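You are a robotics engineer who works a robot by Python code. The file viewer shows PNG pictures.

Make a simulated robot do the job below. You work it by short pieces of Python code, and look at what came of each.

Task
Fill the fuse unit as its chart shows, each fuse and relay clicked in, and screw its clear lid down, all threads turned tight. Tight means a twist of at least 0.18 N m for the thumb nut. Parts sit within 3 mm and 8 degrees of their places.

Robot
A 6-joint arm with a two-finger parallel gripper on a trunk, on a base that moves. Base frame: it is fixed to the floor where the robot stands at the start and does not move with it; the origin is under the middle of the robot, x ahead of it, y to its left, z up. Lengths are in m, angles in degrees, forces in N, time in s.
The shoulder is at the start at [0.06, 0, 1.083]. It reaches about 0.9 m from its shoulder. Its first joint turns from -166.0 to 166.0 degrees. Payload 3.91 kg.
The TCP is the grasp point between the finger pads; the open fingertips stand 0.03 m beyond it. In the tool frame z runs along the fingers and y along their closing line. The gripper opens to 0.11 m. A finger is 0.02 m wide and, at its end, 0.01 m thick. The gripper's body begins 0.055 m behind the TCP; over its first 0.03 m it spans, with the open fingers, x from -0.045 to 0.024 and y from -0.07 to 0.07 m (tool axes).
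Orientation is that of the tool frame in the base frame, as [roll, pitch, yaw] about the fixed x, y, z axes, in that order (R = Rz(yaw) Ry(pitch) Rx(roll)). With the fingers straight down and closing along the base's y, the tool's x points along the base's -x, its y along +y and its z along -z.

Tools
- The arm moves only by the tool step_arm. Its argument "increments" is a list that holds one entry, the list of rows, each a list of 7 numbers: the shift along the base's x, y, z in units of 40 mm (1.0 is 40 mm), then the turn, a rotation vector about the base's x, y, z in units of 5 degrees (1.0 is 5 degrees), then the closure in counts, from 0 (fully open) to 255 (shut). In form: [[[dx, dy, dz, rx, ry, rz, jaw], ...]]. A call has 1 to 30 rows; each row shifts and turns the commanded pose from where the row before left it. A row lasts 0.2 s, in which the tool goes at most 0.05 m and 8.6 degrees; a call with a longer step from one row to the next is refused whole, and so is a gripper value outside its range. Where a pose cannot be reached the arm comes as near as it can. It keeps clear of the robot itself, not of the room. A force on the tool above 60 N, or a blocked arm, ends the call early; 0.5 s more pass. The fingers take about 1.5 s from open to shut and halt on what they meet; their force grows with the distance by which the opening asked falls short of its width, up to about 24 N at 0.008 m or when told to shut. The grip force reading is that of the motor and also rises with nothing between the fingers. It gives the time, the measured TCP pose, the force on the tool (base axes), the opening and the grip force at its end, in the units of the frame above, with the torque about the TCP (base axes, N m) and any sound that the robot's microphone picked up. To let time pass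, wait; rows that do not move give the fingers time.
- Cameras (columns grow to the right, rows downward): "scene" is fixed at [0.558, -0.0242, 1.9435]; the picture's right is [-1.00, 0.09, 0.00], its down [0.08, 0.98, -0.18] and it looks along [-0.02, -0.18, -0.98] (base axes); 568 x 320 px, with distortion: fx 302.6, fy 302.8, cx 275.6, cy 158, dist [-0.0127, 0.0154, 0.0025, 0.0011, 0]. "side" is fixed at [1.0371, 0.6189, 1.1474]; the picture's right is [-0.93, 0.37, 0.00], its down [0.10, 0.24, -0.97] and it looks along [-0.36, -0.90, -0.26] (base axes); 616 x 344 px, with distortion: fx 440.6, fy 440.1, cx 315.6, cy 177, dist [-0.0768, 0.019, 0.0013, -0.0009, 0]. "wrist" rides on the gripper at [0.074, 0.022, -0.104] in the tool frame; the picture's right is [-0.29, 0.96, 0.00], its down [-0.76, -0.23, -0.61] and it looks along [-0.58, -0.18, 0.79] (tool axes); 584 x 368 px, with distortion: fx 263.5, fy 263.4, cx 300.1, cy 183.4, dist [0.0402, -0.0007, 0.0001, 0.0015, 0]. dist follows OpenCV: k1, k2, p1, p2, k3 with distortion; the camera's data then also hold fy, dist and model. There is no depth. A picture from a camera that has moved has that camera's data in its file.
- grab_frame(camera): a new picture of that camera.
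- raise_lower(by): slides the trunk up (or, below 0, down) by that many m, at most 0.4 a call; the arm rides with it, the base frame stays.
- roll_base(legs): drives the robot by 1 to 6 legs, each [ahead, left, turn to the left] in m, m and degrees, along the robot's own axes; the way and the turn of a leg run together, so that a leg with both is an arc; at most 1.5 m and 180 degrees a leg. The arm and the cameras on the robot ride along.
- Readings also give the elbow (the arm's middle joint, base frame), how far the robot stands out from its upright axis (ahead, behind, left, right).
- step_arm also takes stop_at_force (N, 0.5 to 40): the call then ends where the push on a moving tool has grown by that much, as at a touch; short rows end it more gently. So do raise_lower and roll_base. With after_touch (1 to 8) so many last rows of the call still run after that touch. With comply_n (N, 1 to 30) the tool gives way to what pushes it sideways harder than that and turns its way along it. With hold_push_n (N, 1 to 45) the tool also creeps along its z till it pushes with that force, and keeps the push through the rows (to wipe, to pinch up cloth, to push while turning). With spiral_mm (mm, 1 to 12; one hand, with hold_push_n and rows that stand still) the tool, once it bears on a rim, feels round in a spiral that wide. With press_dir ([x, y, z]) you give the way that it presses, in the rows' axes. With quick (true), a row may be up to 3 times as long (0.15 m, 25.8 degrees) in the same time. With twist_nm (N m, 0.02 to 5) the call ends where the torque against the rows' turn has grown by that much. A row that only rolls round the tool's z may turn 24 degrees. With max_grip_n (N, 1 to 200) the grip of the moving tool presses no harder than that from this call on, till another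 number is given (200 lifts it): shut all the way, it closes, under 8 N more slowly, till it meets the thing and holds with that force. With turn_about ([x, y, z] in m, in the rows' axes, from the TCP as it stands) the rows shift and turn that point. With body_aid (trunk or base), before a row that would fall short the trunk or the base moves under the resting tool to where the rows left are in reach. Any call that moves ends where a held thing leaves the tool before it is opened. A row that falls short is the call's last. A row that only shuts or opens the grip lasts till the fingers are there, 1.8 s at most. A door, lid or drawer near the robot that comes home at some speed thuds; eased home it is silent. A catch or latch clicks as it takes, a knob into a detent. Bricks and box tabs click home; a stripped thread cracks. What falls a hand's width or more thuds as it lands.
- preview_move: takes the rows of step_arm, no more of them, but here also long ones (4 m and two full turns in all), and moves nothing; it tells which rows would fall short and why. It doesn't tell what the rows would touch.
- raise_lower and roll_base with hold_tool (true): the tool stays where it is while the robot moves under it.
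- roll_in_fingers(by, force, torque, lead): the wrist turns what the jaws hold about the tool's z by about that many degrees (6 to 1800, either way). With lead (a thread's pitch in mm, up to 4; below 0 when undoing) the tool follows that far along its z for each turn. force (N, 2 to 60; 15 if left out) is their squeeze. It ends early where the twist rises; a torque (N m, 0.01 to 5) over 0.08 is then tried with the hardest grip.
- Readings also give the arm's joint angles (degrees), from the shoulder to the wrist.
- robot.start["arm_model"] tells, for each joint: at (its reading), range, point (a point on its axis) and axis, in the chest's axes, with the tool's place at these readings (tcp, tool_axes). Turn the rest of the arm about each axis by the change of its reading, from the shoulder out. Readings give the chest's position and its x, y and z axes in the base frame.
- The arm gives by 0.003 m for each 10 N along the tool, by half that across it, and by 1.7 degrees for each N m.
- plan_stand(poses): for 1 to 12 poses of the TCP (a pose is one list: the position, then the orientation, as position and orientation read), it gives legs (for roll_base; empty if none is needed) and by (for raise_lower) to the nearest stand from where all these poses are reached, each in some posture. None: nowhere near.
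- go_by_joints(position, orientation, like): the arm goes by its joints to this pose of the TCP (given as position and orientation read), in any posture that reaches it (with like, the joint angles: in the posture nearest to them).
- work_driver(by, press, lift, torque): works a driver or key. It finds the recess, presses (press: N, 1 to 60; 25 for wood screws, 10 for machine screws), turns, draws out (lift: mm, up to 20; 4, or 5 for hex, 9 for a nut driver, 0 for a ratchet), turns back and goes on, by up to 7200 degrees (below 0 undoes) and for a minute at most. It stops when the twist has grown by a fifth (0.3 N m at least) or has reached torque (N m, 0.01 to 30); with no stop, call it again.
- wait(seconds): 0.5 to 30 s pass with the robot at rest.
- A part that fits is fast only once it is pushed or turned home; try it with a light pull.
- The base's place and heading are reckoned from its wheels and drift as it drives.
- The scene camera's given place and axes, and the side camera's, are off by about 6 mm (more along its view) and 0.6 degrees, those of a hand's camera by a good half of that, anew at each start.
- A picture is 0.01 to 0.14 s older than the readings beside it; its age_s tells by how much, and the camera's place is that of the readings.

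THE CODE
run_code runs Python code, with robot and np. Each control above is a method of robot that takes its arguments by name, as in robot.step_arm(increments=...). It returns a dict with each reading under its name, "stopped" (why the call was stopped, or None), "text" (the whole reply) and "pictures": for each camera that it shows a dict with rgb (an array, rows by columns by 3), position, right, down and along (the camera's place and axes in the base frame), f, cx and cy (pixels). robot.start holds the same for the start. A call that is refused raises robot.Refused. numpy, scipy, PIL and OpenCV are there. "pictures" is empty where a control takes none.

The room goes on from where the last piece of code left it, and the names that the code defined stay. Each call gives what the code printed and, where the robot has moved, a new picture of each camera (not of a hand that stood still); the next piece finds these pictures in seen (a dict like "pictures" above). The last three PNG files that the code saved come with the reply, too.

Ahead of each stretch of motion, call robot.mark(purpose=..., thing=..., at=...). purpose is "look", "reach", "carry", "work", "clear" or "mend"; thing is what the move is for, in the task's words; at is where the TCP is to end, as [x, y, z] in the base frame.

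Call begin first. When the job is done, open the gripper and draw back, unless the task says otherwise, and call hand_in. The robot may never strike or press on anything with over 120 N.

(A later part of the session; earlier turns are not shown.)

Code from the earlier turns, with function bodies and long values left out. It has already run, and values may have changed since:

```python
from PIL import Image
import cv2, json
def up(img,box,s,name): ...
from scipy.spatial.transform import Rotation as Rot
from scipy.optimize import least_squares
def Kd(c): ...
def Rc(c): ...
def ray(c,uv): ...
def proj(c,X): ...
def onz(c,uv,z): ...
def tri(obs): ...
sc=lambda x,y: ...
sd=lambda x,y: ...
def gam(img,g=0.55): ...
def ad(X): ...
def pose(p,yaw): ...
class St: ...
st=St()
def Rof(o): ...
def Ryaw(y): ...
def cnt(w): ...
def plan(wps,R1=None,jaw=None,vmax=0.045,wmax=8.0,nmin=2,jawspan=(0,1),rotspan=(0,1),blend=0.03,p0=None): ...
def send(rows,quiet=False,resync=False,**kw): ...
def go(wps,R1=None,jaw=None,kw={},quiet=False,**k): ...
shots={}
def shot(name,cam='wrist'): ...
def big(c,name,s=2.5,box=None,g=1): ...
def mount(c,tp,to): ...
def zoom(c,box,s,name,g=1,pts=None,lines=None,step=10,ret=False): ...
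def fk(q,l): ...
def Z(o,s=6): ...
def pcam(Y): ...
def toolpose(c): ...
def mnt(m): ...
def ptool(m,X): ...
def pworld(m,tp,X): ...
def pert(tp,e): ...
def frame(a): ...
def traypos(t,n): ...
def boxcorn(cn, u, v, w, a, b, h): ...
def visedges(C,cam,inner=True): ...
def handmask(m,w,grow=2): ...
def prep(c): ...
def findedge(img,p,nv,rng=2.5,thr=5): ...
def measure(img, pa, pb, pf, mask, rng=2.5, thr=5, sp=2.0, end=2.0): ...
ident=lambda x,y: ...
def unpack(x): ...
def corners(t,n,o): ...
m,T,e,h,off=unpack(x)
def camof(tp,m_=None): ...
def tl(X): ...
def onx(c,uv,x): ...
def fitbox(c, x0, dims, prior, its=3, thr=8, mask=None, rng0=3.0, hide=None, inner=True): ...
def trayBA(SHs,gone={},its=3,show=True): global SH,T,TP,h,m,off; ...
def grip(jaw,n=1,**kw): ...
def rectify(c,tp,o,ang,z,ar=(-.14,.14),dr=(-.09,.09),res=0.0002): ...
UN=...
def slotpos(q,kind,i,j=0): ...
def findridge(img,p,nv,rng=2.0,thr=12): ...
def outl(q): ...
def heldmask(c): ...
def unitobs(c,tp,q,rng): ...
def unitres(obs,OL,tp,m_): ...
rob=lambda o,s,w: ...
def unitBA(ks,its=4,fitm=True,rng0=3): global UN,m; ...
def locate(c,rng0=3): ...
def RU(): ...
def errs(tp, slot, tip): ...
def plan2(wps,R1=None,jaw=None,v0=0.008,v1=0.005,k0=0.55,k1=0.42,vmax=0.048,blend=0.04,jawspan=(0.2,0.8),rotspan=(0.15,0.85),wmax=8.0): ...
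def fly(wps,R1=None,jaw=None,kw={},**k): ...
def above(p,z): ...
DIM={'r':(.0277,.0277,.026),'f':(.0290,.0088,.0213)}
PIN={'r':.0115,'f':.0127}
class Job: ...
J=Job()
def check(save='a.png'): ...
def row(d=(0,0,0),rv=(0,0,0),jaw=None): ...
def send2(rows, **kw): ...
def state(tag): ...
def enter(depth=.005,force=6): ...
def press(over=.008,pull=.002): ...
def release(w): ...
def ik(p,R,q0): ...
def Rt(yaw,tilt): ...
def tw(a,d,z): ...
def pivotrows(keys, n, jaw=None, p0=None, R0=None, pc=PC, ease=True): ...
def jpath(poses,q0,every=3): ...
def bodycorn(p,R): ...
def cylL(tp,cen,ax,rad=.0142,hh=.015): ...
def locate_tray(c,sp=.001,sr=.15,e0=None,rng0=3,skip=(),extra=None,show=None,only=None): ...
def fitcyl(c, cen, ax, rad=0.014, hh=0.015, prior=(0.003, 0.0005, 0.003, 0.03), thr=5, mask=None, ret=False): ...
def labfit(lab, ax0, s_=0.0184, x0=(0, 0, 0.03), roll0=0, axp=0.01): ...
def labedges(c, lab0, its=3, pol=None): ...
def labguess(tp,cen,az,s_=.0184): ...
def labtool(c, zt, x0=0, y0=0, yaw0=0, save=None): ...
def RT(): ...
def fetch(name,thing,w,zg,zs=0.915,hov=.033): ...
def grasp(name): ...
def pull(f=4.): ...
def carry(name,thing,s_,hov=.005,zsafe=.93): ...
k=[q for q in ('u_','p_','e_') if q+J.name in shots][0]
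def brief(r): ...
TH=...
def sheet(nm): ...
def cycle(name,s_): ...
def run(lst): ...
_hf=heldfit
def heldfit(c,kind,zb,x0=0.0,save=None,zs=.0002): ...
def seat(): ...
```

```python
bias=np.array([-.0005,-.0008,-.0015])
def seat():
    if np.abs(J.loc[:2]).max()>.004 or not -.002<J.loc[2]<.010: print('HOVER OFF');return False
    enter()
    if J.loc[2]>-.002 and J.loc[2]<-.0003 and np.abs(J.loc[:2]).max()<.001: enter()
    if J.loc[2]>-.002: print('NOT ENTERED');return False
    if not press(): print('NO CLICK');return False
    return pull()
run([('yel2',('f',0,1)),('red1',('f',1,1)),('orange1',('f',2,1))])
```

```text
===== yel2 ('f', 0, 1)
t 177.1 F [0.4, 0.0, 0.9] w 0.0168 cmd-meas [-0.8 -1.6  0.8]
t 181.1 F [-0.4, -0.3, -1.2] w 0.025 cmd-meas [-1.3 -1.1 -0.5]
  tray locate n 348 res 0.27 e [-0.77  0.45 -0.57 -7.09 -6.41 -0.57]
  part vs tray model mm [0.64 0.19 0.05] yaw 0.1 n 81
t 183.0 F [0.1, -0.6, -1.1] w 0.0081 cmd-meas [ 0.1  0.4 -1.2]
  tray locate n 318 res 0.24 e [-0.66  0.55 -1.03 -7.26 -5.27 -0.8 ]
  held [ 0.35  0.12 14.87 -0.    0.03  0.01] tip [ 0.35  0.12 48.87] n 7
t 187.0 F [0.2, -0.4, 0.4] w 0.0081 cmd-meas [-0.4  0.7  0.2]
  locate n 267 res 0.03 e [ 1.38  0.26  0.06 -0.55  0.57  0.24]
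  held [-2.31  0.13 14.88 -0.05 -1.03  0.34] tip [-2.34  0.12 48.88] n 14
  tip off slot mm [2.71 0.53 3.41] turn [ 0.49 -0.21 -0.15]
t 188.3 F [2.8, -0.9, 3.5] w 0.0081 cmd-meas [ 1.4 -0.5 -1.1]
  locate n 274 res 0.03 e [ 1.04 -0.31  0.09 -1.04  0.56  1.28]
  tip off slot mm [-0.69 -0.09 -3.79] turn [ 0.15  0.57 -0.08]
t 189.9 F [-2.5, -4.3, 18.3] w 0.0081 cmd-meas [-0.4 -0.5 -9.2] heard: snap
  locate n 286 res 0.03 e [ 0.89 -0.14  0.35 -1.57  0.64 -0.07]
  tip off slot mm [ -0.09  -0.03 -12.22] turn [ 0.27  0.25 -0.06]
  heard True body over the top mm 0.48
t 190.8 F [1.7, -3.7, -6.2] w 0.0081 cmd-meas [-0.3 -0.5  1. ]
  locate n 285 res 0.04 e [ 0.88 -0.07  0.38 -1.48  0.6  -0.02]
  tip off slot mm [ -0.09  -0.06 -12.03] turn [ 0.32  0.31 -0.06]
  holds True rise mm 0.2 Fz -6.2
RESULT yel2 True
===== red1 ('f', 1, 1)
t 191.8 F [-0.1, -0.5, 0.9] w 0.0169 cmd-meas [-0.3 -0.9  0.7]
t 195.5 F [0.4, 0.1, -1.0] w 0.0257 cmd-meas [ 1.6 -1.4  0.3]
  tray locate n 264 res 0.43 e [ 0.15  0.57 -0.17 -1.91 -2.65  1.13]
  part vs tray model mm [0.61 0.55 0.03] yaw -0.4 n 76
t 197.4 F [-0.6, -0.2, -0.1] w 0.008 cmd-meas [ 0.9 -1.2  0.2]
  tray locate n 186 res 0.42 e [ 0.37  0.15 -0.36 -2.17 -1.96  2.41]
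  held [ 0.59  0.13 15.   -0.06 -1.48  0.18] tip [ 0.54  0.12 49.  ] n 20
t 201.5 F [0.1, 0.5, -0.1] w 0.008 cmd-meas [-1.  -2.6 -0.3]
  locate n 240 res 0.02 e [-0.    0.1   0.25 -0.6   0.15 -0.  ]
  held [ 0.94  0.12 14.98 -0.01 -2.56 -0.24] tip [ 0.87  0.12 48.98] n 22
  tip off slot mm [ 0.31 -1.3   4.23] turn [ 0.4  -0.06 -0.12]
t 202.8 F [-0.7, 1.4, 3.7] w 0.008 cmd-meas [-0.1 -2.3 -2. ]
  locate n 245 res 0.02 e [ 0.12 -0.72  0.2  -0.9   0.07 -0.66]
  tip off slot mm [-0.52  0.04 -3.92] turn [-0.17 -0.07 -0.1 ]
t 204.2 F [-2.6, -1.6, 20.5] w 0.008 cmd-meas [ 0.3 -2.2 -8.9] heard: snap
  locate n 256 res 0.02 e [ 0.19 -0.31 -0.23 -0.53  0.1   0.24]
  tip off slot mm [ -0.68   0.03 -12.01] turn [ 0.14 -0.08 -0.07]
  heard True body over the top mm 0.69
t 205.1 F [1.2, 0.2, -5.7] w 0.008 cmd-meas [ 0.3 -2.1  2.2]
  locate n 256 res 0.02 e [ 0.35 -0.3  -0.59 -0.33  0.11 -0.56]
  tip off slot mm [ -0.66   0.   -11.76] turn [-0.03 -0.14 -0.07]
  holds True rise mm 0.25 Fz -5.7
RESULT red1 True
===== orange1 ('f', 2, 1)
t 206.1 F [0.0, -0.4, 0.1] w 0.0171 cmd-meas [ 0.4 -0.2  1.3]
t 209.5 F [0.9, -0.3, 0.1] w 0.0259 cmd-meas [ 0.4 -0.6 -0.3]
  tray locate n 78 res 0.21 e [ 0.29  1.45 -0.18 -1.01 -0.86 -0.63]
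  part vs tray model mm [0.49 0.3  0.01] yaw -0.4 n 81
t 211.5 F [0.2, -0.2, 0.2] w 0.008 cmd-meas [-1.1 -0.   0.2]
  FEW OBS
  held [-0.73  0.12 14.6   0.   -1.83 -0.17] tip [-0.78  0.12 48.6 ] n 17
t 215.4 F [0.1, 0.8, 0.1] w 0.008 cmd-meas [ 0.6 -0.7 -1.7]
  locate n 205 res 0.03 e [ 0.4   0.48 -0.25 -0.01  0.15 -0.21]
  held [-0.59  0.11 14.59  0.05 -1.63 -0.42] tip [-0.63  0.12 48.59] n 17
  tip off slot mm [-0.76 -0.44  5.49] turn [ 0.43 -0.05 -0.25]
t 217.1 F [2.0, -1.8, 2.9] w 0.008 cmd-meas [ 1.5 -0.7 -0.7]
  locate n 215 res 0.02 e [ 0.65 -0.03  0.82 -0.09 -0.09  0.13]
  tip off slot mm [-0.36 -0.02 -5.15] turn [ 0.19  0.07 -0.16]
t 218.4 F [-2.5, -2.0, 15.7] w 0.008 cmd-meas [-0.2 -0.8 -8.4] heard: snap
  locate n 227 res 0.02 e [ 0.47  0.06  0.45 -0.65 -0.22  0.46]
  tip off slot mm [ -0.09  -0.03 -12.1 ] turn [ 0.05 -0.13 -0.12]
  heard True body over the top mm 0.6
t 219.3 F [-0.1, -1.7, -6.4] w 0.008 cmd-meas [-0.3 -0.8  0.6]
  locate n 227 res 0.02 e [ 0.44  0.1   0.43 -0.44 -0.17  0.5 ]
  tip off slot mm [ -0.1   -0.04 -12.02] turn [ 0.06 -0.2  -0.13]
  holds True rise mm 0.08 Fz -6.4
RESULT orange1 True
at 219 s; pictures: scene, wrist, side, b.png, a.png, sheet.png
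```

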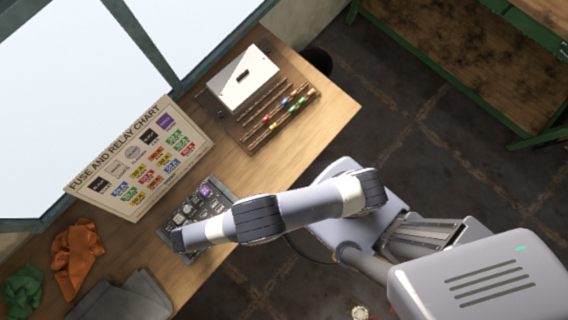

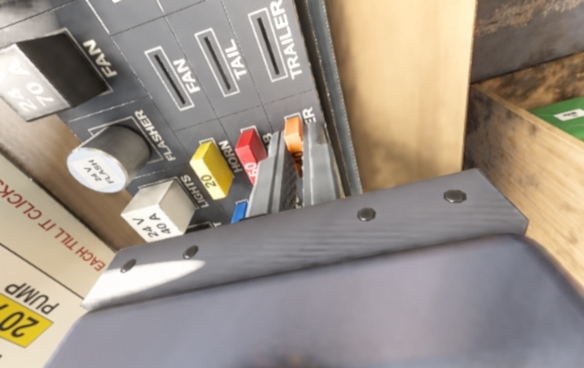

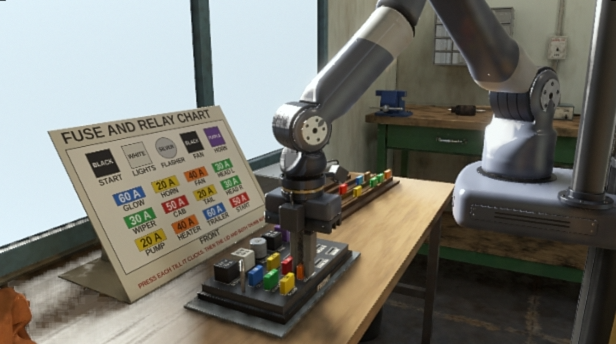

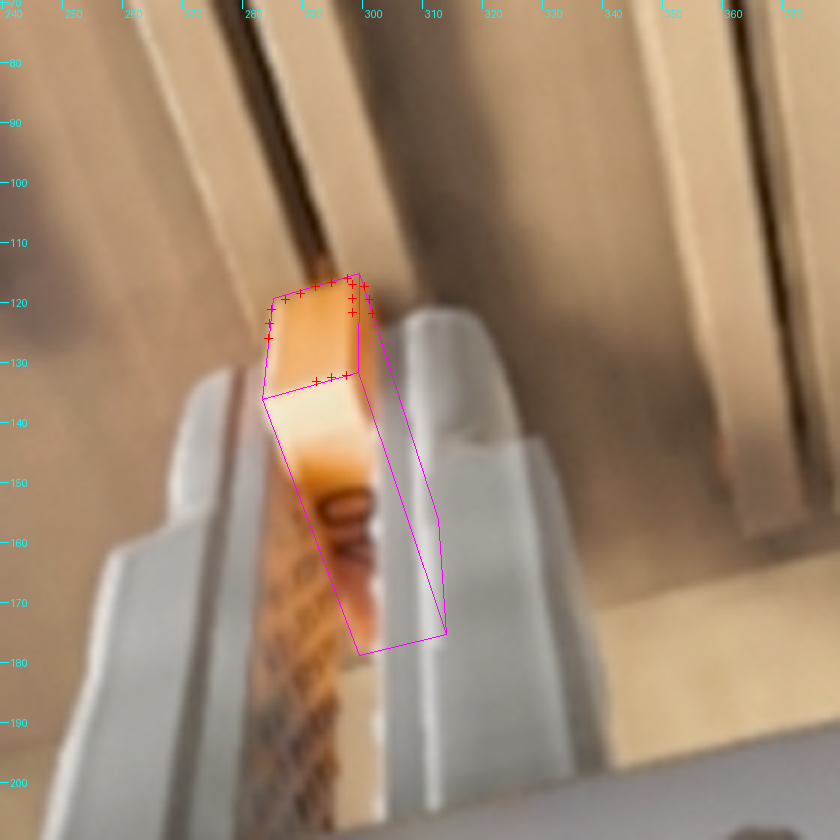

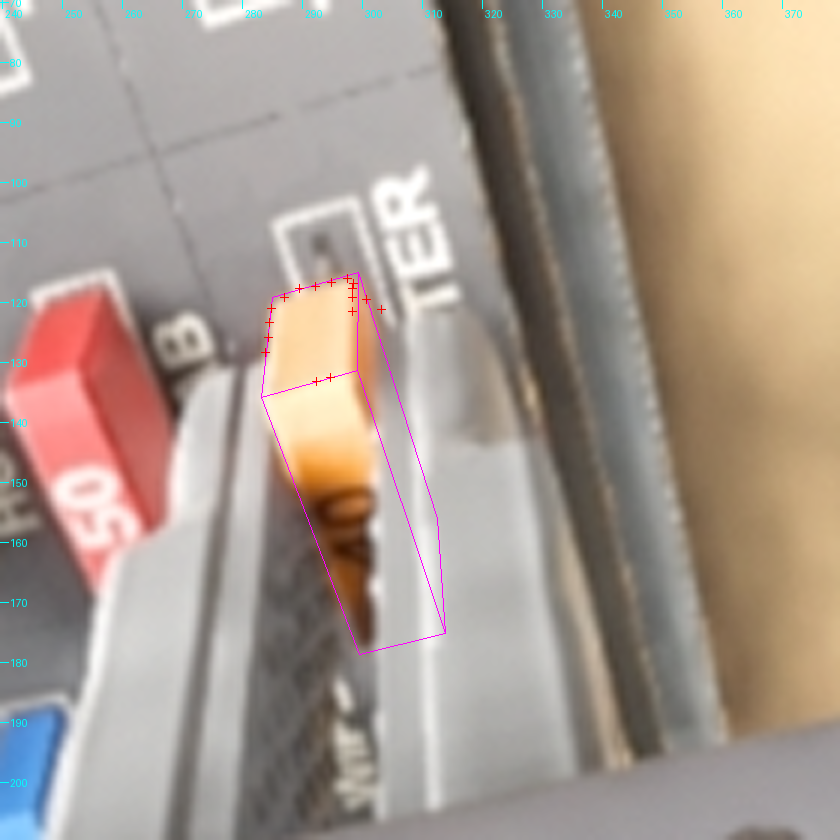

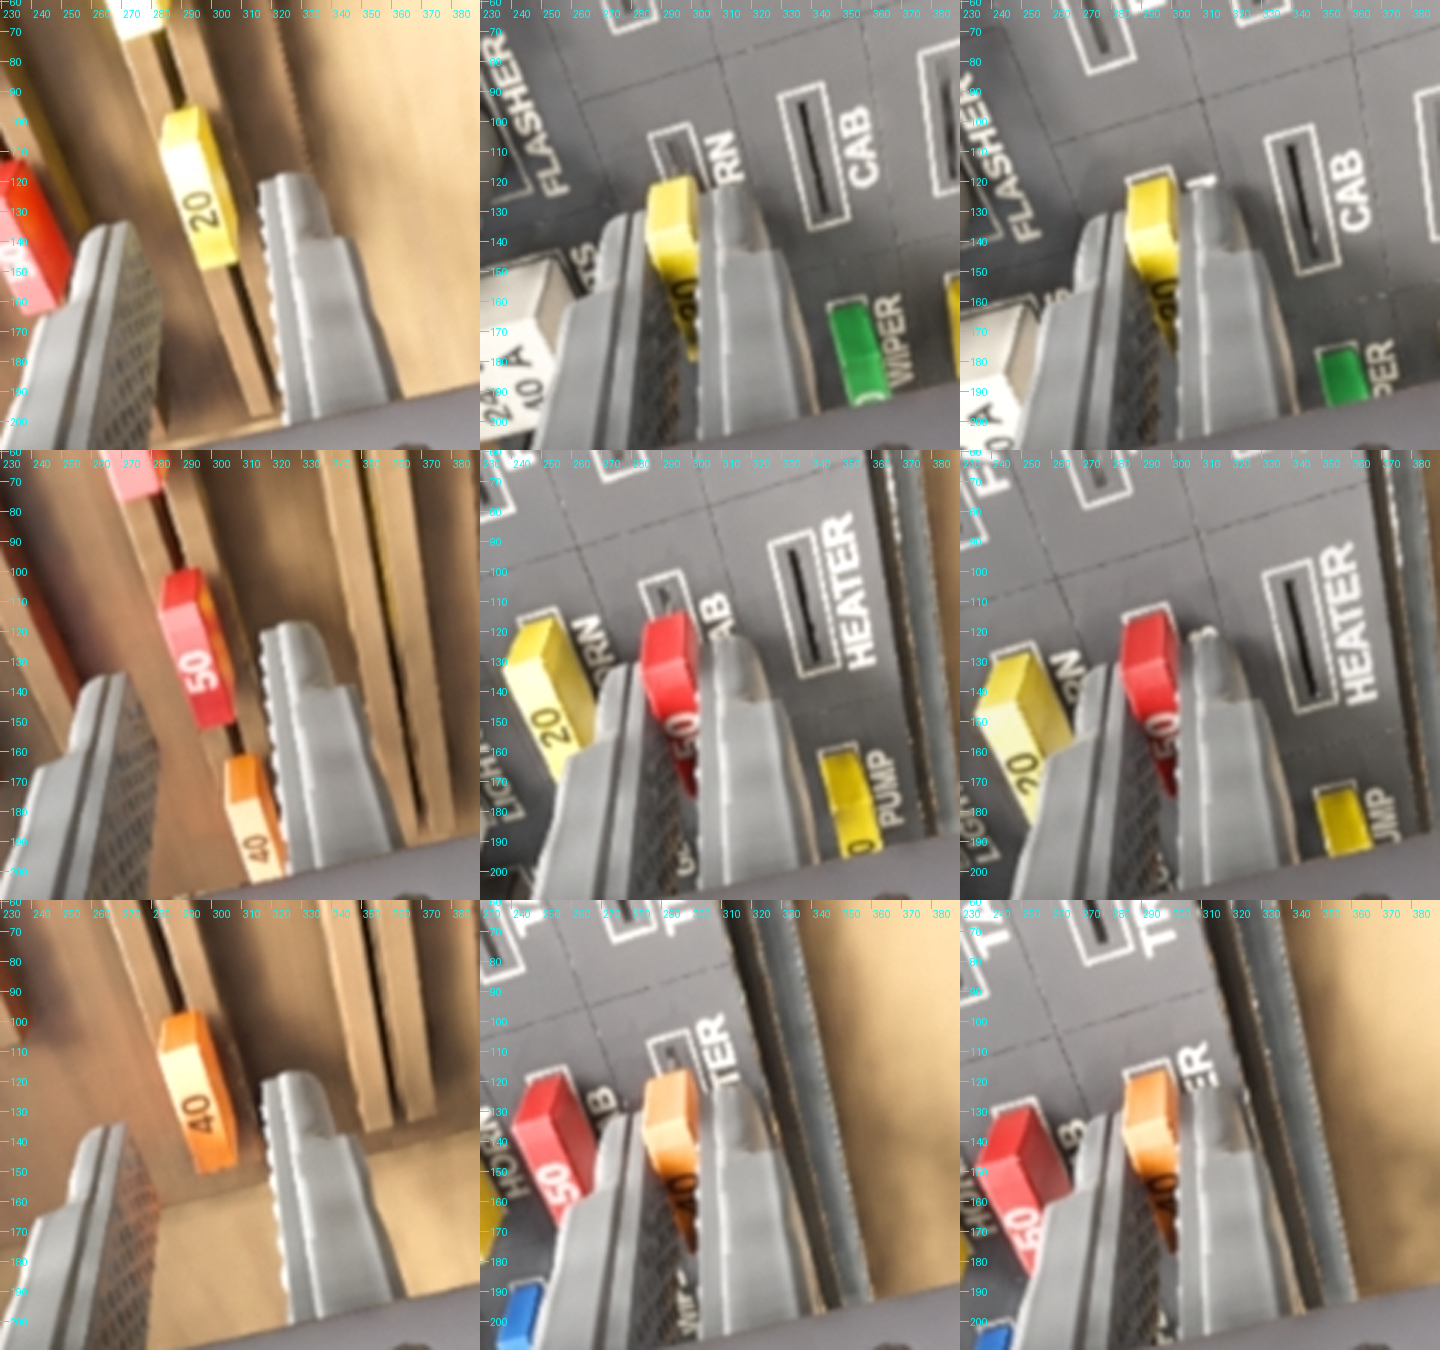

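```python
def heldfit(c,kind,zb,x0=0.0,save=None,zs=.0002):
    d=DIM[kind];best=None
    for xs in (x0,-.0022,.002):
        try: x,sdv,L,ob=fitbox(c,[xs,.00012,zb-d[2],0,0,0],d,np.array([.003,.00005,zs,.001,.006,.003]),thr=4,inner=True,rng0=3.5)
        except Exception: continue
        if best is None or len(ob)>len(best[3])+2: best=(x,sdv,L,ob)
    x,sdv,L,ob=best
    R=Rot.from_rotvec(x[3:]).as_matrix();tip=x[:3]+R@[0,0,d[2]+PIN[kind]*0.5];tip[2]=x[2]+d[2]+PIN[kind];tip[1]=.00006;tip[0]+=.0002
    print('  held',np.round(x*1e3,2),'n',len(ob))
    if save: zoom(c,(240,70,380,210),4,save,g=.8,lines=L,pts=ob)
    return x,tip
run([('orange2',('f',0,2)),('yel3',('f',1,2)),('blue2',('f',2,2))])
```

```text
===== orange2 ('f', 0, 2)
t 220.8 F [0.3, 0.7, -0.2] w 0.0169 cmd-meas [-0.  -2.7  0.9]
t 226.3 F [0.1, -0.3, 0.4] w 0.0263 cmd-meas [-0.3  0.2 -0.1]
  tray locate n 96 res 0.19 e [-0.67 -0.43 -0.85 -1.55 -0.01  0.37]
  part vs tray model mm [ 0.5   0.25 -0.01] yaw 0.2 n 78
t 228.4 F [-1.5, 0.4, 0.4] w 0.0081 cmd-meas [0.1 0.3 0.2]
  FEW OBS
  held [-1.57  0.12 15.38 -0.01 -2.63 -0.03] n 16
t 233.7 F [0.3, 0.5, 0.2] w 0.0081 cmd-meas [-0.5 -1.9 -1.6]
  locate n 264 res 0.03 e [ 0.58 -0.31 -0.56 -0.   -0.04 -0.15]
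  held [-1.56  0.12 15.38 -0.02 -2.39  0.05] n 16
  tip off slot mm [0.52 0.07 4.36] turn [ 0.41  0.24 -0.38]
t 235.0 F [-0.7, 1.1, 3.2] w 0.0081 cmd-meas [-2.  -2.2 -0.6]
  locate n 272 res 0.03 e [-0.02 -1.05  1.2   0.06  0.4  -1.96]
  tip off slot mm [-0.14 -0.   -3.71] turn [-0.2  -0.22  0.07]
t 236.4 F [-3.3, 1.4, 18.8] w 0.0081 cmd-meas [-1. -2. -9.] heard: snap
  locate n 282 res 0.03 e [ 0.18 -1.12 -0.62 -0.12 -0.29 -0.86]
  tip off slot mm [ -0.28  -0.01 -12.34] turn [-0.14 -0.25  0.07]
  heard True body over the top mm 0.36
t 237.3 F [3.1, 1.8, -5.1] w 0.0081 cmd-meas [-0.9 -2.   1.4]
  locate n 282 res 0.03 e [-0.03 -1.1  -0.61  0.07 -0.07 -0.32]
  tip off slot mm [ -0.3   -0.03 -12.16] turn [-0.15 -0.07  0.08]
  holds True rise mm 0.18 Fz -5.1
RESULT orange2 True
===== yel3 ('f', 1, 2)
t 238.7 F [0.7, -0.4, -0.5] w 0.0171 cmd-meas [-0.8 -2.5  1.2]
t 242.3 F [-1.1, -1.0, 0.1] w 0.0255 cmd-meas [-0.5 -0.3 -1. ]
  tray locate n 131 res 0.29 e [-1.12  1.16 -0.17 -2.67 -1.33 -0.38]
  part vs tray model mm [0.53 0.24 0.02] yaw -0.1 n 80
t 244.9 F [0.0, 0.2, 1.7] w 0.0078 cmd-meas [-0.1 -1.3 -0.3]
  tray locate n 70 res 0.32 e [-0.5   0.68 -0.21 -0.67 -0.53 -0.74]
  held [ 0.09  0.11 14.61  0.05 -0.91 -0.48] n 18
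t 249.1 F [1.2, -0.8, -0.4] w 0.0078 cmd-meas [ 0.4 -2.2  1. ]
  locate n 240 res 0.02 e [ 0.49 -0.26  0.06 -0.13  0.07 -0.43]
  held [ 0.14  0.1  14.59  0.11 -1.7  -0.84] n 18
  tip off slot mm [ 0.24 -0.71  3.43] turn [ 0.16  0.13 -0.36]
t 250.4 F [-1.5, -0.4, 2.4] w 0.0078 cmd-meas [ 0.2 -2.1 -0.7]
  locate n 245 res 0.02 e [-0.14 -0.11  0.35 -0.39 -0.04  0.62]
  tip off slot mm [-0.26  0.01 -3.36] turn [ 0.11 -0.04  0.12]
t 251.9 F [-3.8, 0.3, 22.2] w 0.0078 cmd-meas [-0.1 -1.8 -8. ] heard: snap
  locate n 257 res 0.02 e [ 0.4  -0.4  -0.   -0.57 -0.13  1.35]
  tip off slot mm [  0.35   0.04 -12.51] turn [0.03 0.17 0.13]
  heard True body over the top mm 0.19
t 252.8 F [0.1, 2.0, -8.6] w 0.0078 cmd-meas [-0.3 -1.8  3.8]
  locate n 256 res 0.02 e [ 0.2  -0.48 -0.64 -1.32  0.02  0.46]
  tip off slot mm [  0.29   0.   -12.11] turn [-0.08 -0.17  0.11]
  holds True rise mm 0.4 Fz -8.6
RESULT yel3 True
===== blue2 ('f', 2, 2)
t 253.8 F [0.1, -0.4, 0.0] w 0.0171 cmd-meas [-0.1 -0.6  3.6]
t 257.8 F [-0.3, 0.4, -0.9] w 0.026 cmd-meas [-1.3 -0.1 -1.4]
  tray locate n 297 res 0.23 e [-1.22  0.7  -0.41  0.52  0.4   1.2 ]
  part vs tray model mm [0.7  0.24 0.05] yaw -0.1 n 80
t 259.8 F [-0.2, -0.2, 0.3] w 0.0076 cmd-meas [-0.3 -0.2 -0.4]
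  tray locate n 277 res 0.22 e [-0.69  0.49 -0.26 -1.65  0.6   1.02]
  held [-0.82  0.11 14.15  0.05 -2.26 -0.49] n 16
t 264.4 F [-1.1, -0.6, 0.6] w 0.0076 cmd-meas [-0.3 -2.1  0.4]
  locate n 207 res 0.03 e [ 0.53 -0.71  1.26 -0.73 -0.21  0.07]
  held [-0.84  0.12 14.16  0.03 -2.42 -0.33] n 17
  tip off slot mm [-0.13 -0.62  4.39] turn [ 0.25  0.13 -0.24]
t 265.7 F [-2.4, -0.7, 3.2] w 0.0076 cmd-meas [ 0.1 -2.4 -2.8]
  locate n 213 res 0.02 e [ 0.21 -0.27 -0.12  0.11  0.06 -0.02]
  tip off slot mm [ 0.28 -0.   -3.47] turn [ 0.23 -0.01 -0.16]
t 267.1 F [-4.8, -1.1, 20.4] w 0.0076 cmd-meas [ 1.  -1.6 -8.1] heard: snap
  locate n 227 res 0.02 e [ 0.52  0.22  0.08 -0.11 -0.01 -0.58]
  tip off slot mm [  0.29   0.02 -12.35] turn [ 0.2   0.08 -0.11]
  heard True body over the top mm 0.35
t 268.0 F [-1.1, 1.7, -8.8] w 0.0076 cmd-meas [ 0.9 -1.5  3.1]
  locate n 227 res 0.02 e [-0.03  0.01  0.12  0.08  0.07 -0.14]
  tip off slot mm [  0.24   0.03 -12.25] turn [ 0.11 -0.11 -0.16]
  holds True rise mm 0.1 Fz -8.8
RESULT blue2 True
at 268 s; pictures: scene, wrist, side, b.png, a.png, sheet.png
```

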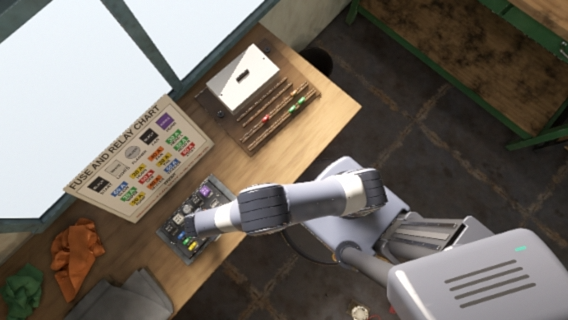

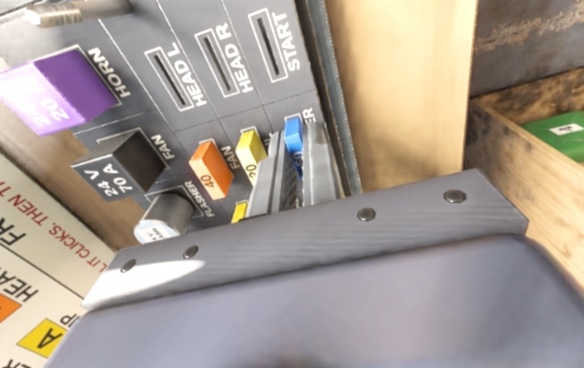

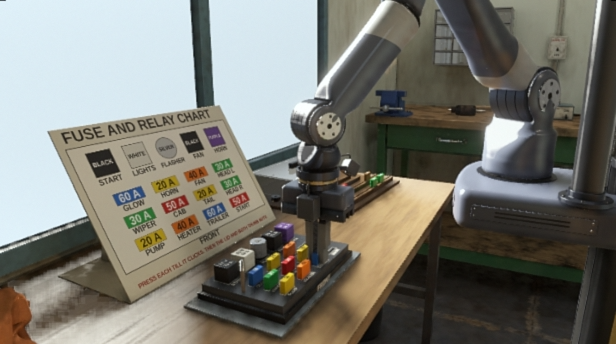

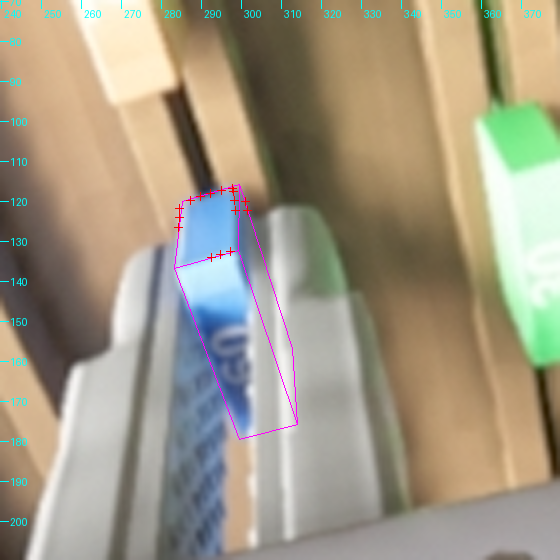

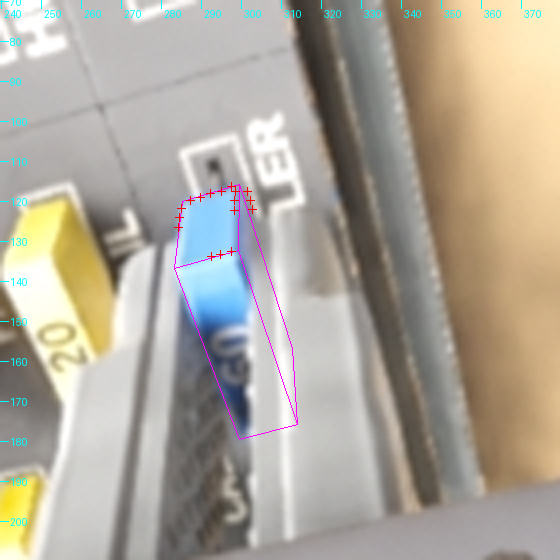

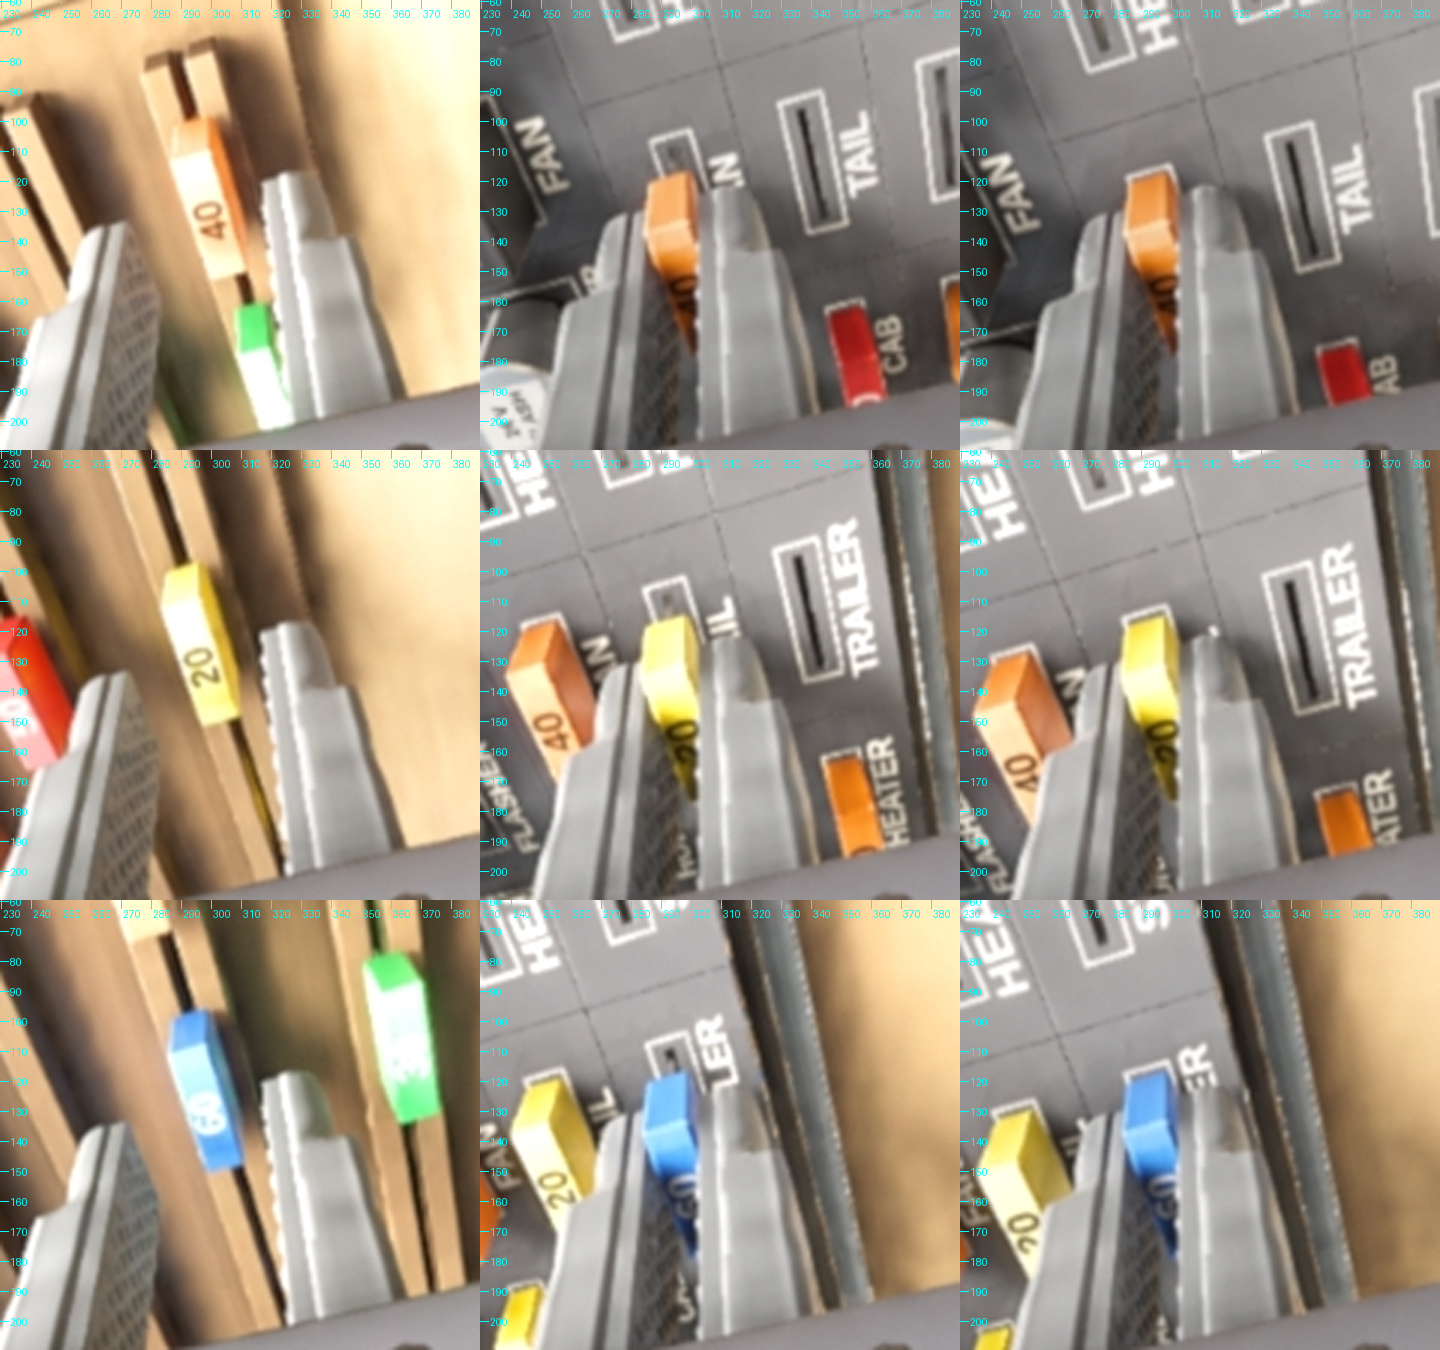

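```python
def seatedobs(c,tp,rng):
    pc,Rm=mnt(m);cam=tp[0]+tp[1]@pc;u,v=frame(UN['ang']);mask=heldmask(c);obs=[]
    CC=[]
    for s_ in c.get('filled',()):
        d=DIM[s_[0]] if s_!=('r',2,0) else (.029,.029,.03)
        CC.append((s_,boxcorn(slotpos(UN,*s_)+[0,0,d[2]],u,v,np.array([0,0,1.]),*d)))
    for s_,C in sorted(CC,key=lambda q:np.linalg.norm(q[1].mean(0)-cam)):
        if (((C-tp[0])@tp[1]-pc)@Rm[2]).min()<.04: continue
        pp=pworld(m,tp,C)
        if np.abs(pp.mean(0)-[300,180]).max()>360: continue
        if s_!=('r',2,0):
            for a,b in visedges(C,cam):
                if a>=4 and b>=4: continue
                pf=lambda t:pworld(m,tp,C[a]+(C[b]-C[a])*t)
                obs+=[(*(C[a]+(C[b]-C[a])*t),*q,*nv) for t,q,nv,g_ in measure(prep(c),pf(0),pf(1),pf,mask,rng=rng,thr=8)]
        cv2.fillConvexPoly(mask,cv2.convexHull(np.round(pp).astype(np.int32)),1)
    return np.array(obs).reshape(-1,7)
def locate(c,rng0=3,wo=.8,wb=.3,quiet=False):
    tp0=toolpose(c);e=np.zeros(6);OL=outl(UN)
    for it in range(4):
        rg=rng0 if it<2 else 1.5
        obs=unitobs(c,pert(tp0,e),UN,rg);ob2=seatedobs(c,pert(tp0,e),rg)
        def f(e):
            tp=pert(tp0,e)
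            a=unitres(obs,OL,tp,m) if len(obs) else np.zeros(0)
            b=((pworld(m,tp,ob2[:,:3])-ob2[:,3:5])*ob2[:,5:7]).sum(1)
            return np.r_[rob(a,.25,wo),rob(b,.35,wb),e[:3]/.0008,e[3:]/np.radians([.1,.1,.2])]
        e=least_squares(f,e,x_scale=.001).x
    c['pose']=pert(tp0,e)
    if not quiet: print('  locate n',len(obs),len(ob2),'e',np.round(e*1e3,2))
    return c['pose']
for k in ['h_blue2','u_blue2','h_yel3','h_orange1','u_orange1']:
    c=shots[k];tip=np.array([0,0,.049]);u,v=frame(UN['ang'])
    a=locate(c,wb=1e-6,quiet=True);b=locate(c,wo=1e-6,quiet=True);d=(b[0]+b[1]@tip)-(a[0]+a[1]@tip)
    print(k,np.round(np.array([d@u,d@v,d[2]])*1e3,2))
```

```text
h_blue2 [-0.18 -0.48 -0.05]
u_blue2 [-0.11 -0.56  0.15]
h_yel3 [ 0.05 -0.42  0.05]
h_orange1 [-0.29 -0.23 -0.4 ]
u_orange1 [-0.23 -0.36 -0.14]
at 268 s; pictures: none, as the robot has not moved
```

```python
locate.__defaults__=(3,.8,.1,False)
press.__defaults__=(.007,.002)
def pull(f=4.):
    tot=(J.F+f)/2600.;l0=J.loc[2]
    r=send2([row((0,0,tot/2))]*2+[row()]*2);state('u_')
    ok=abs(J.loc[2]-l0)<.0007;print('  holds',ok,'rise mm',round((J.loc[2]-l0)*1e3,2),'Fz',r['wrist_force'][2]);return ok
bias=np.array([-.0002,-.0012,-.0005])
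run([('green2',('f',0,3)),('green3',('f',1,3)),('red2',('f',2,3))])
```

```text
===== green2 ('f', 0, 3)
t 269.0 F [0.3, 0.4, -0.5] w 0.0168 cmd-meas [ 0.6 -2.2  1.8]
t 273.0 F [-0.2, -1.5, 0.0] w 0.0261 cmd-meas [-0.3 -0.6 -0.2]
  tray locate n 262 res 0.2 e [-1.18  0.31  0.51 -4.31 -2.01 -1.44]
  part vs tray model mm [0.55 0.31 0.03] yaw -0.2 n 77
t 275.0 F [0.1, 0.7, -0.5] w 0.0081 cmd-meas [ 0.7 -0.  -0.2]
  tray locate n 235 res 0.16 e [-0.92  0.89 -0.52 -4.61 -3.6  -2.35]
  held [ 0.06  0.11 14.22  0.04 -1.9  -0.44] n 18
t 279.4 F [0.1, 0.5, 0.3] w 0.0081 cmd-meas [-1.7 -1.3  1.8]
  locate n 103 152 e [ 0.04  0.5  -0.09  0.35 -0.11 -0.66]
  held [ 0.01  0.12 14.22  0.01 -1.98 -0.13] n 18
  tip off slot mm [0.98 0.24 3.22] turn [ 0.04  0.04 -0.4 ]
t 281.1 F [0.0, -1.2, -0.3] w 0.0081 cmd-meas [-0.7 -1.8 -2.7] stopped in row 5: the force on the tool 
  locate n 94 140 e [ 0.31 -0.23 -0.22  0.11 -0.18 -0.2 ]
  tip off slot mm [-0.34 -0.   -1.46] turn [ 0.1  -0.02  0.13]
t 281.9 F [-3.2, 2.3, 3.0] w 0.0081 cmd-meas [-1.6 -0.9  0.3]
  locate n 96 145 e [-0.48  0.22  0.18  0.44  0.04 -1.17]
  tip off slot mm [-0.35  0.07 -3.89] turn [-0.05 -0.22  0.11]
t 283.5 F [-4.2, 1.3, 22.3] w 0.0081 cmd-meas [-1.6 -1.9 -6.1] heard: snap
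  locate n 97 127 e [-0.19 -0.34  0.28  0.53 -0.06 -0.88]
  tip off slot mm [  0.33   0.05 -12.32] turn [-0.1   0.21  0.09]
  heard True body over the top mm 0.38
t 284.4 F [0.5, 4.3, -2.7] w 0.0081 cmd-meas [-1.6 -1.8  3.9]
  locate n 97 133 e [-0.19 -0.36  0.08  0.47 -0.24 -0.04]
  tip off slot mm [  0.27   0.03 -12.15] turn [-0.22  0.03  0.09]
  holds True rise mm 0.17 Fz -2.7
RESULT green2 True
===== green3 ('f', 1, 3)
t 285.4 F [0.3, 0.2, -0.2] w 0.017 cmd-meas [-0.6 -0.3  2.9]
t 289.4 F [-0.1, -1.0, -0.6] w 0.0262 cmd-meas [-0.2 -0.3  1.7]
  tray locate n 125 res 0.23 e [-0.45 -0.18  0.55 -2.28 -1.09 -0.05]
  part vs tray model mm [0.5  0.22 0.  ] yaw -0.1 n 80
t 291.3 F [0.2, 0.7, 0.4] w 0.0079 cmd-meas [-0.6 -1.2  1.4]
  tray locate n 64 res 0.21 e [-1.35 -0.38 -0.31 -0.42 -0.33 -1.17]
  held [ 0.26  0.11 14.48  0.07 -1.7  -0.58] n 18
t 295.9 F [-0.5, 0.6, -1.0] w 0.0079 cmd-meas [-1.6 -1.   0.9]
  locate n 50 187 e [-0.14  0.13  0.12  0.21  0.04  0.07]
  held [ 0.3   0.11 14.49  0.02 -1.96 -0.35] n 18
  tip off slot mm [0.46 0.32 3.5 ] turn [ 0.25  0.11 -0.13]
t 297.2 F [-0.8, 0.7, 3.3] w 0.0079 cmd-meas [-0.8 -1.7 -0.2]
  locate n 42 185 e [-0.11  0.35  0.15  0.35 -0.01 -0.69]
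  tip off slot mm [-0.06 -0.06 -3.83] turn [ 0.2   0.08 -0.13]
t 298.8 F [-4.4, 0.2, 19.4] w 0.0079 cmd-meas [-0.6 -1.7 -7.7] heard: snap
  locate n 40 176 e [ 0.28 -1.01 -0.45  0.08 -0.   -0.49]
  tip off slot mm [ -0.09   0.03 -12.46] turn [ 0.18  0.1  -0.08]
  heard True body over the top mm 0.24
t 299.7 F [0.5, 2.0, -1.4] w 0.0079 cmd-meas [-0.6 -1.7  1.2]
  locate n 40 176 e [ 0.23 -1.05 -0.5   0.06 -0.01 -0.77]
  tip off slot mm [ -0.07   0.01 -12.4 ] turn [ 0.13  0.17 -0.12]
  holds True rise mm 0.05 Fz -1.4
RESULT green3 True
===== red2 ('f', 2, 3)
t 300.6 F [0.2, 0.1, -0.6] w 0.0169 cmd-meas [-0.4 -1.1  2. ]
t 304.1 F [-0.9, -0.8, -0.7] w 0.026 cmd-meas [-1.3 -1.6  0.7]
  tray locate n 78 res 0.37 e [ 0.04 -0.35  0.01 -1.18 -0.8  -0.07]
  part vs tray model mm [0.46 0.42 0.05] yaw -0.8 n 80
t 306.0 F [0.4, 0.1, 0.1] w 0.0079 cmd-meas [-1.6 -0.3  0.9]
  FEW OBS
  held [-1.63  0.11 15.93  0.07 -1.84 -0.48] n 17
t 310.0 F [-0.5, 0.2, 0.6] w 0.0079 cmd-meas [-0.7  0.1  1.7]
  locate n 6 242 e [ 0.5  -0.73 -0.21 -0.11 -0.11 -0.06]
  held [-1.6   0.12 15.95 -0.   -1.91 -0.05] n 16
  tip off slot mm [-0.69  1.94  2.39] turn [ 0.27  0.08 -0.14]
t 311.2 F [0.8, -0.6, 1.0] w 0.0079 cmd-meas [-2.4 -0.5 -0.9]
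  locate n 0 246 e [-0.83 -0.06 -0.65  0.21  0.25 -1.2 ]
  tip off slot mm [ 0.67 -0.4  -2.85] turn [ 0.3   0.08 -0.08]
t 312.8 F [-2.6, -2.5, 20.7] w 0.0079 cmd-meas [-0.8 -1.  -5.9] heard: snap
  locate n 0 261 e [-0.08 -0.09  0.08 -0.04 -0.04 -0.18]
  tip off slot mm [  0.57  -0.11 -13.52] turn [ 0.26  0.23 -0.07]
  heard True body over the top mm -0.82
t 313.7 F [0.4, -2.1, -3.9] w 0.0079 cmd-meas [-0.9 -1.   3.5]
  locate n 0 264 e [-0.09 -0.32  0.1  -0.08 -0.05 -0.39]
  tip off slot mm [  0.46  -0.43 -13.18] turn [ 0.22  0.16 -0.09]
  holds True rise mm 0.33 Fz -3.9
RESULT red2 True
at 314 s; pictures: scene, wrist, side, b.png, a.png, sheet.png
```

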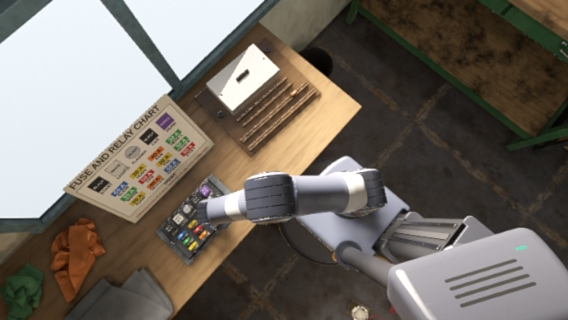

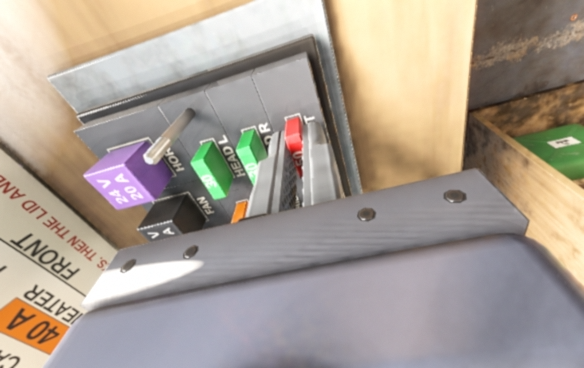

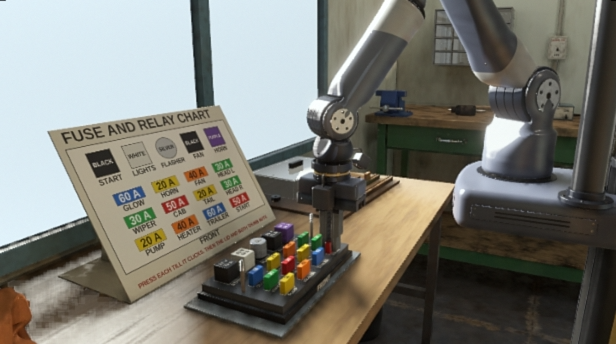

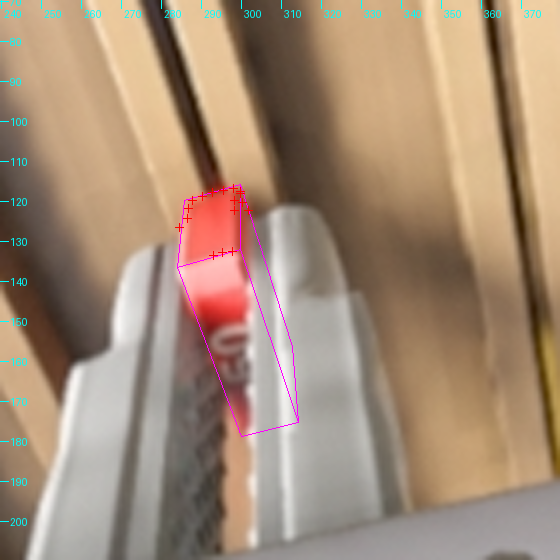

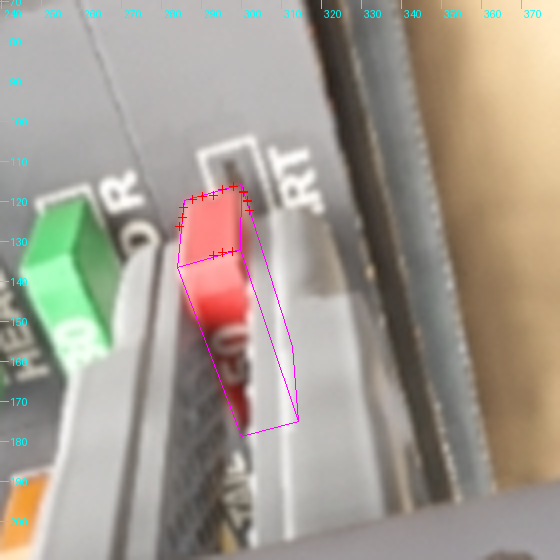

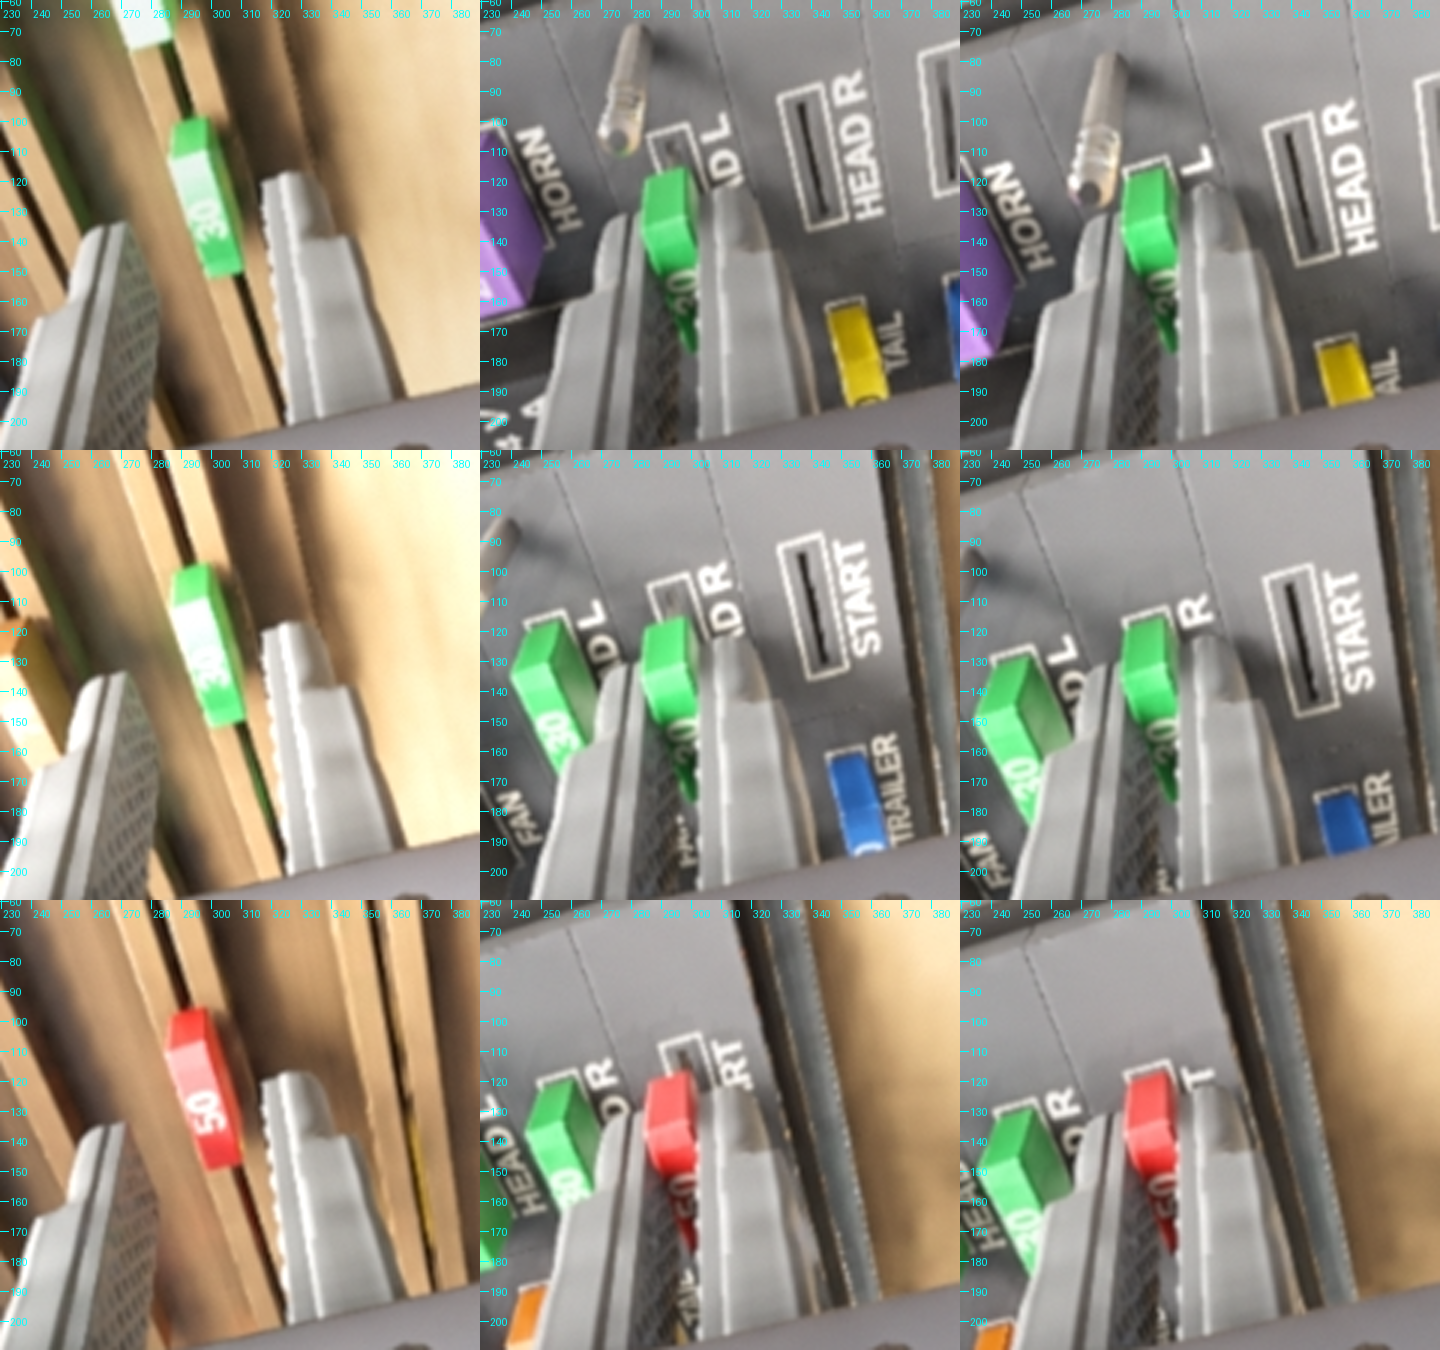

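```python
uu,vu=frame(UN['ang']);ou=np.array([UN['x'],UN['y'],UN['z']])
def uw(a,d,z): return ou+uu*a+vu*d+[0,0,z]
def ul(X): X=np.array(X)-ou;return np.round([X@uu,X@vu,X[2]],4)
def studL(tp,a,d,hh,rad=.003):
    t=np.linspace(0,2*np.pi,24)
    return [pworld(m,tp,np.array([uw(a+rad*np.cos(q),d+rad*np.sin(q),z) for q in t])) for z in (0,hh)]
def panel(items,name,s=6,half=45,cols=3,g=.85):
    ims=[]
    for c,cen,L in items:
        x0=int(np.clip(cen[0]-half,0,584-2*half));y0=int(np.clip(cen[1]-half,0,368-2*half))
        ims.append(zoom(c,(x0,y0,x0+2*half,y0+2*half),s,'',lines=L,ret=True,g=g))
    w=2*half*s;o=Image.new('RGB',(w*cols,w*((len(ims)+cols-1)//cols)))
    for i,im in enumerate(ims): o.paste(im,(w*(i%cols),w*(i//cols)))
    o.save(name)
it=[]
for k in ['h_green2','u_green2','h_purple','u_purple','u_red2','u_green3']:
    tp=shots[k]['pose'];L=studL(tp,-.110,.012,.052);it.append((shots[k],np.concatenate(L).mean(0),L))
panel(it,'a.png',s=6,half=40)
it=[]
for k in ['G','H','L']:
    tp=shots[k]['pose'];L=studL(tp,.110,.012,.052);it.append((shots[k],np.concatenate(L).mean(0),L))
panel(it,'b.png',s=6,half=40)
big(shots['u_red2'],'c.png',s=4,box=(30,0,380,250))
```

```text
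at 314 s; pictures: a.png, b.png, c.png
```

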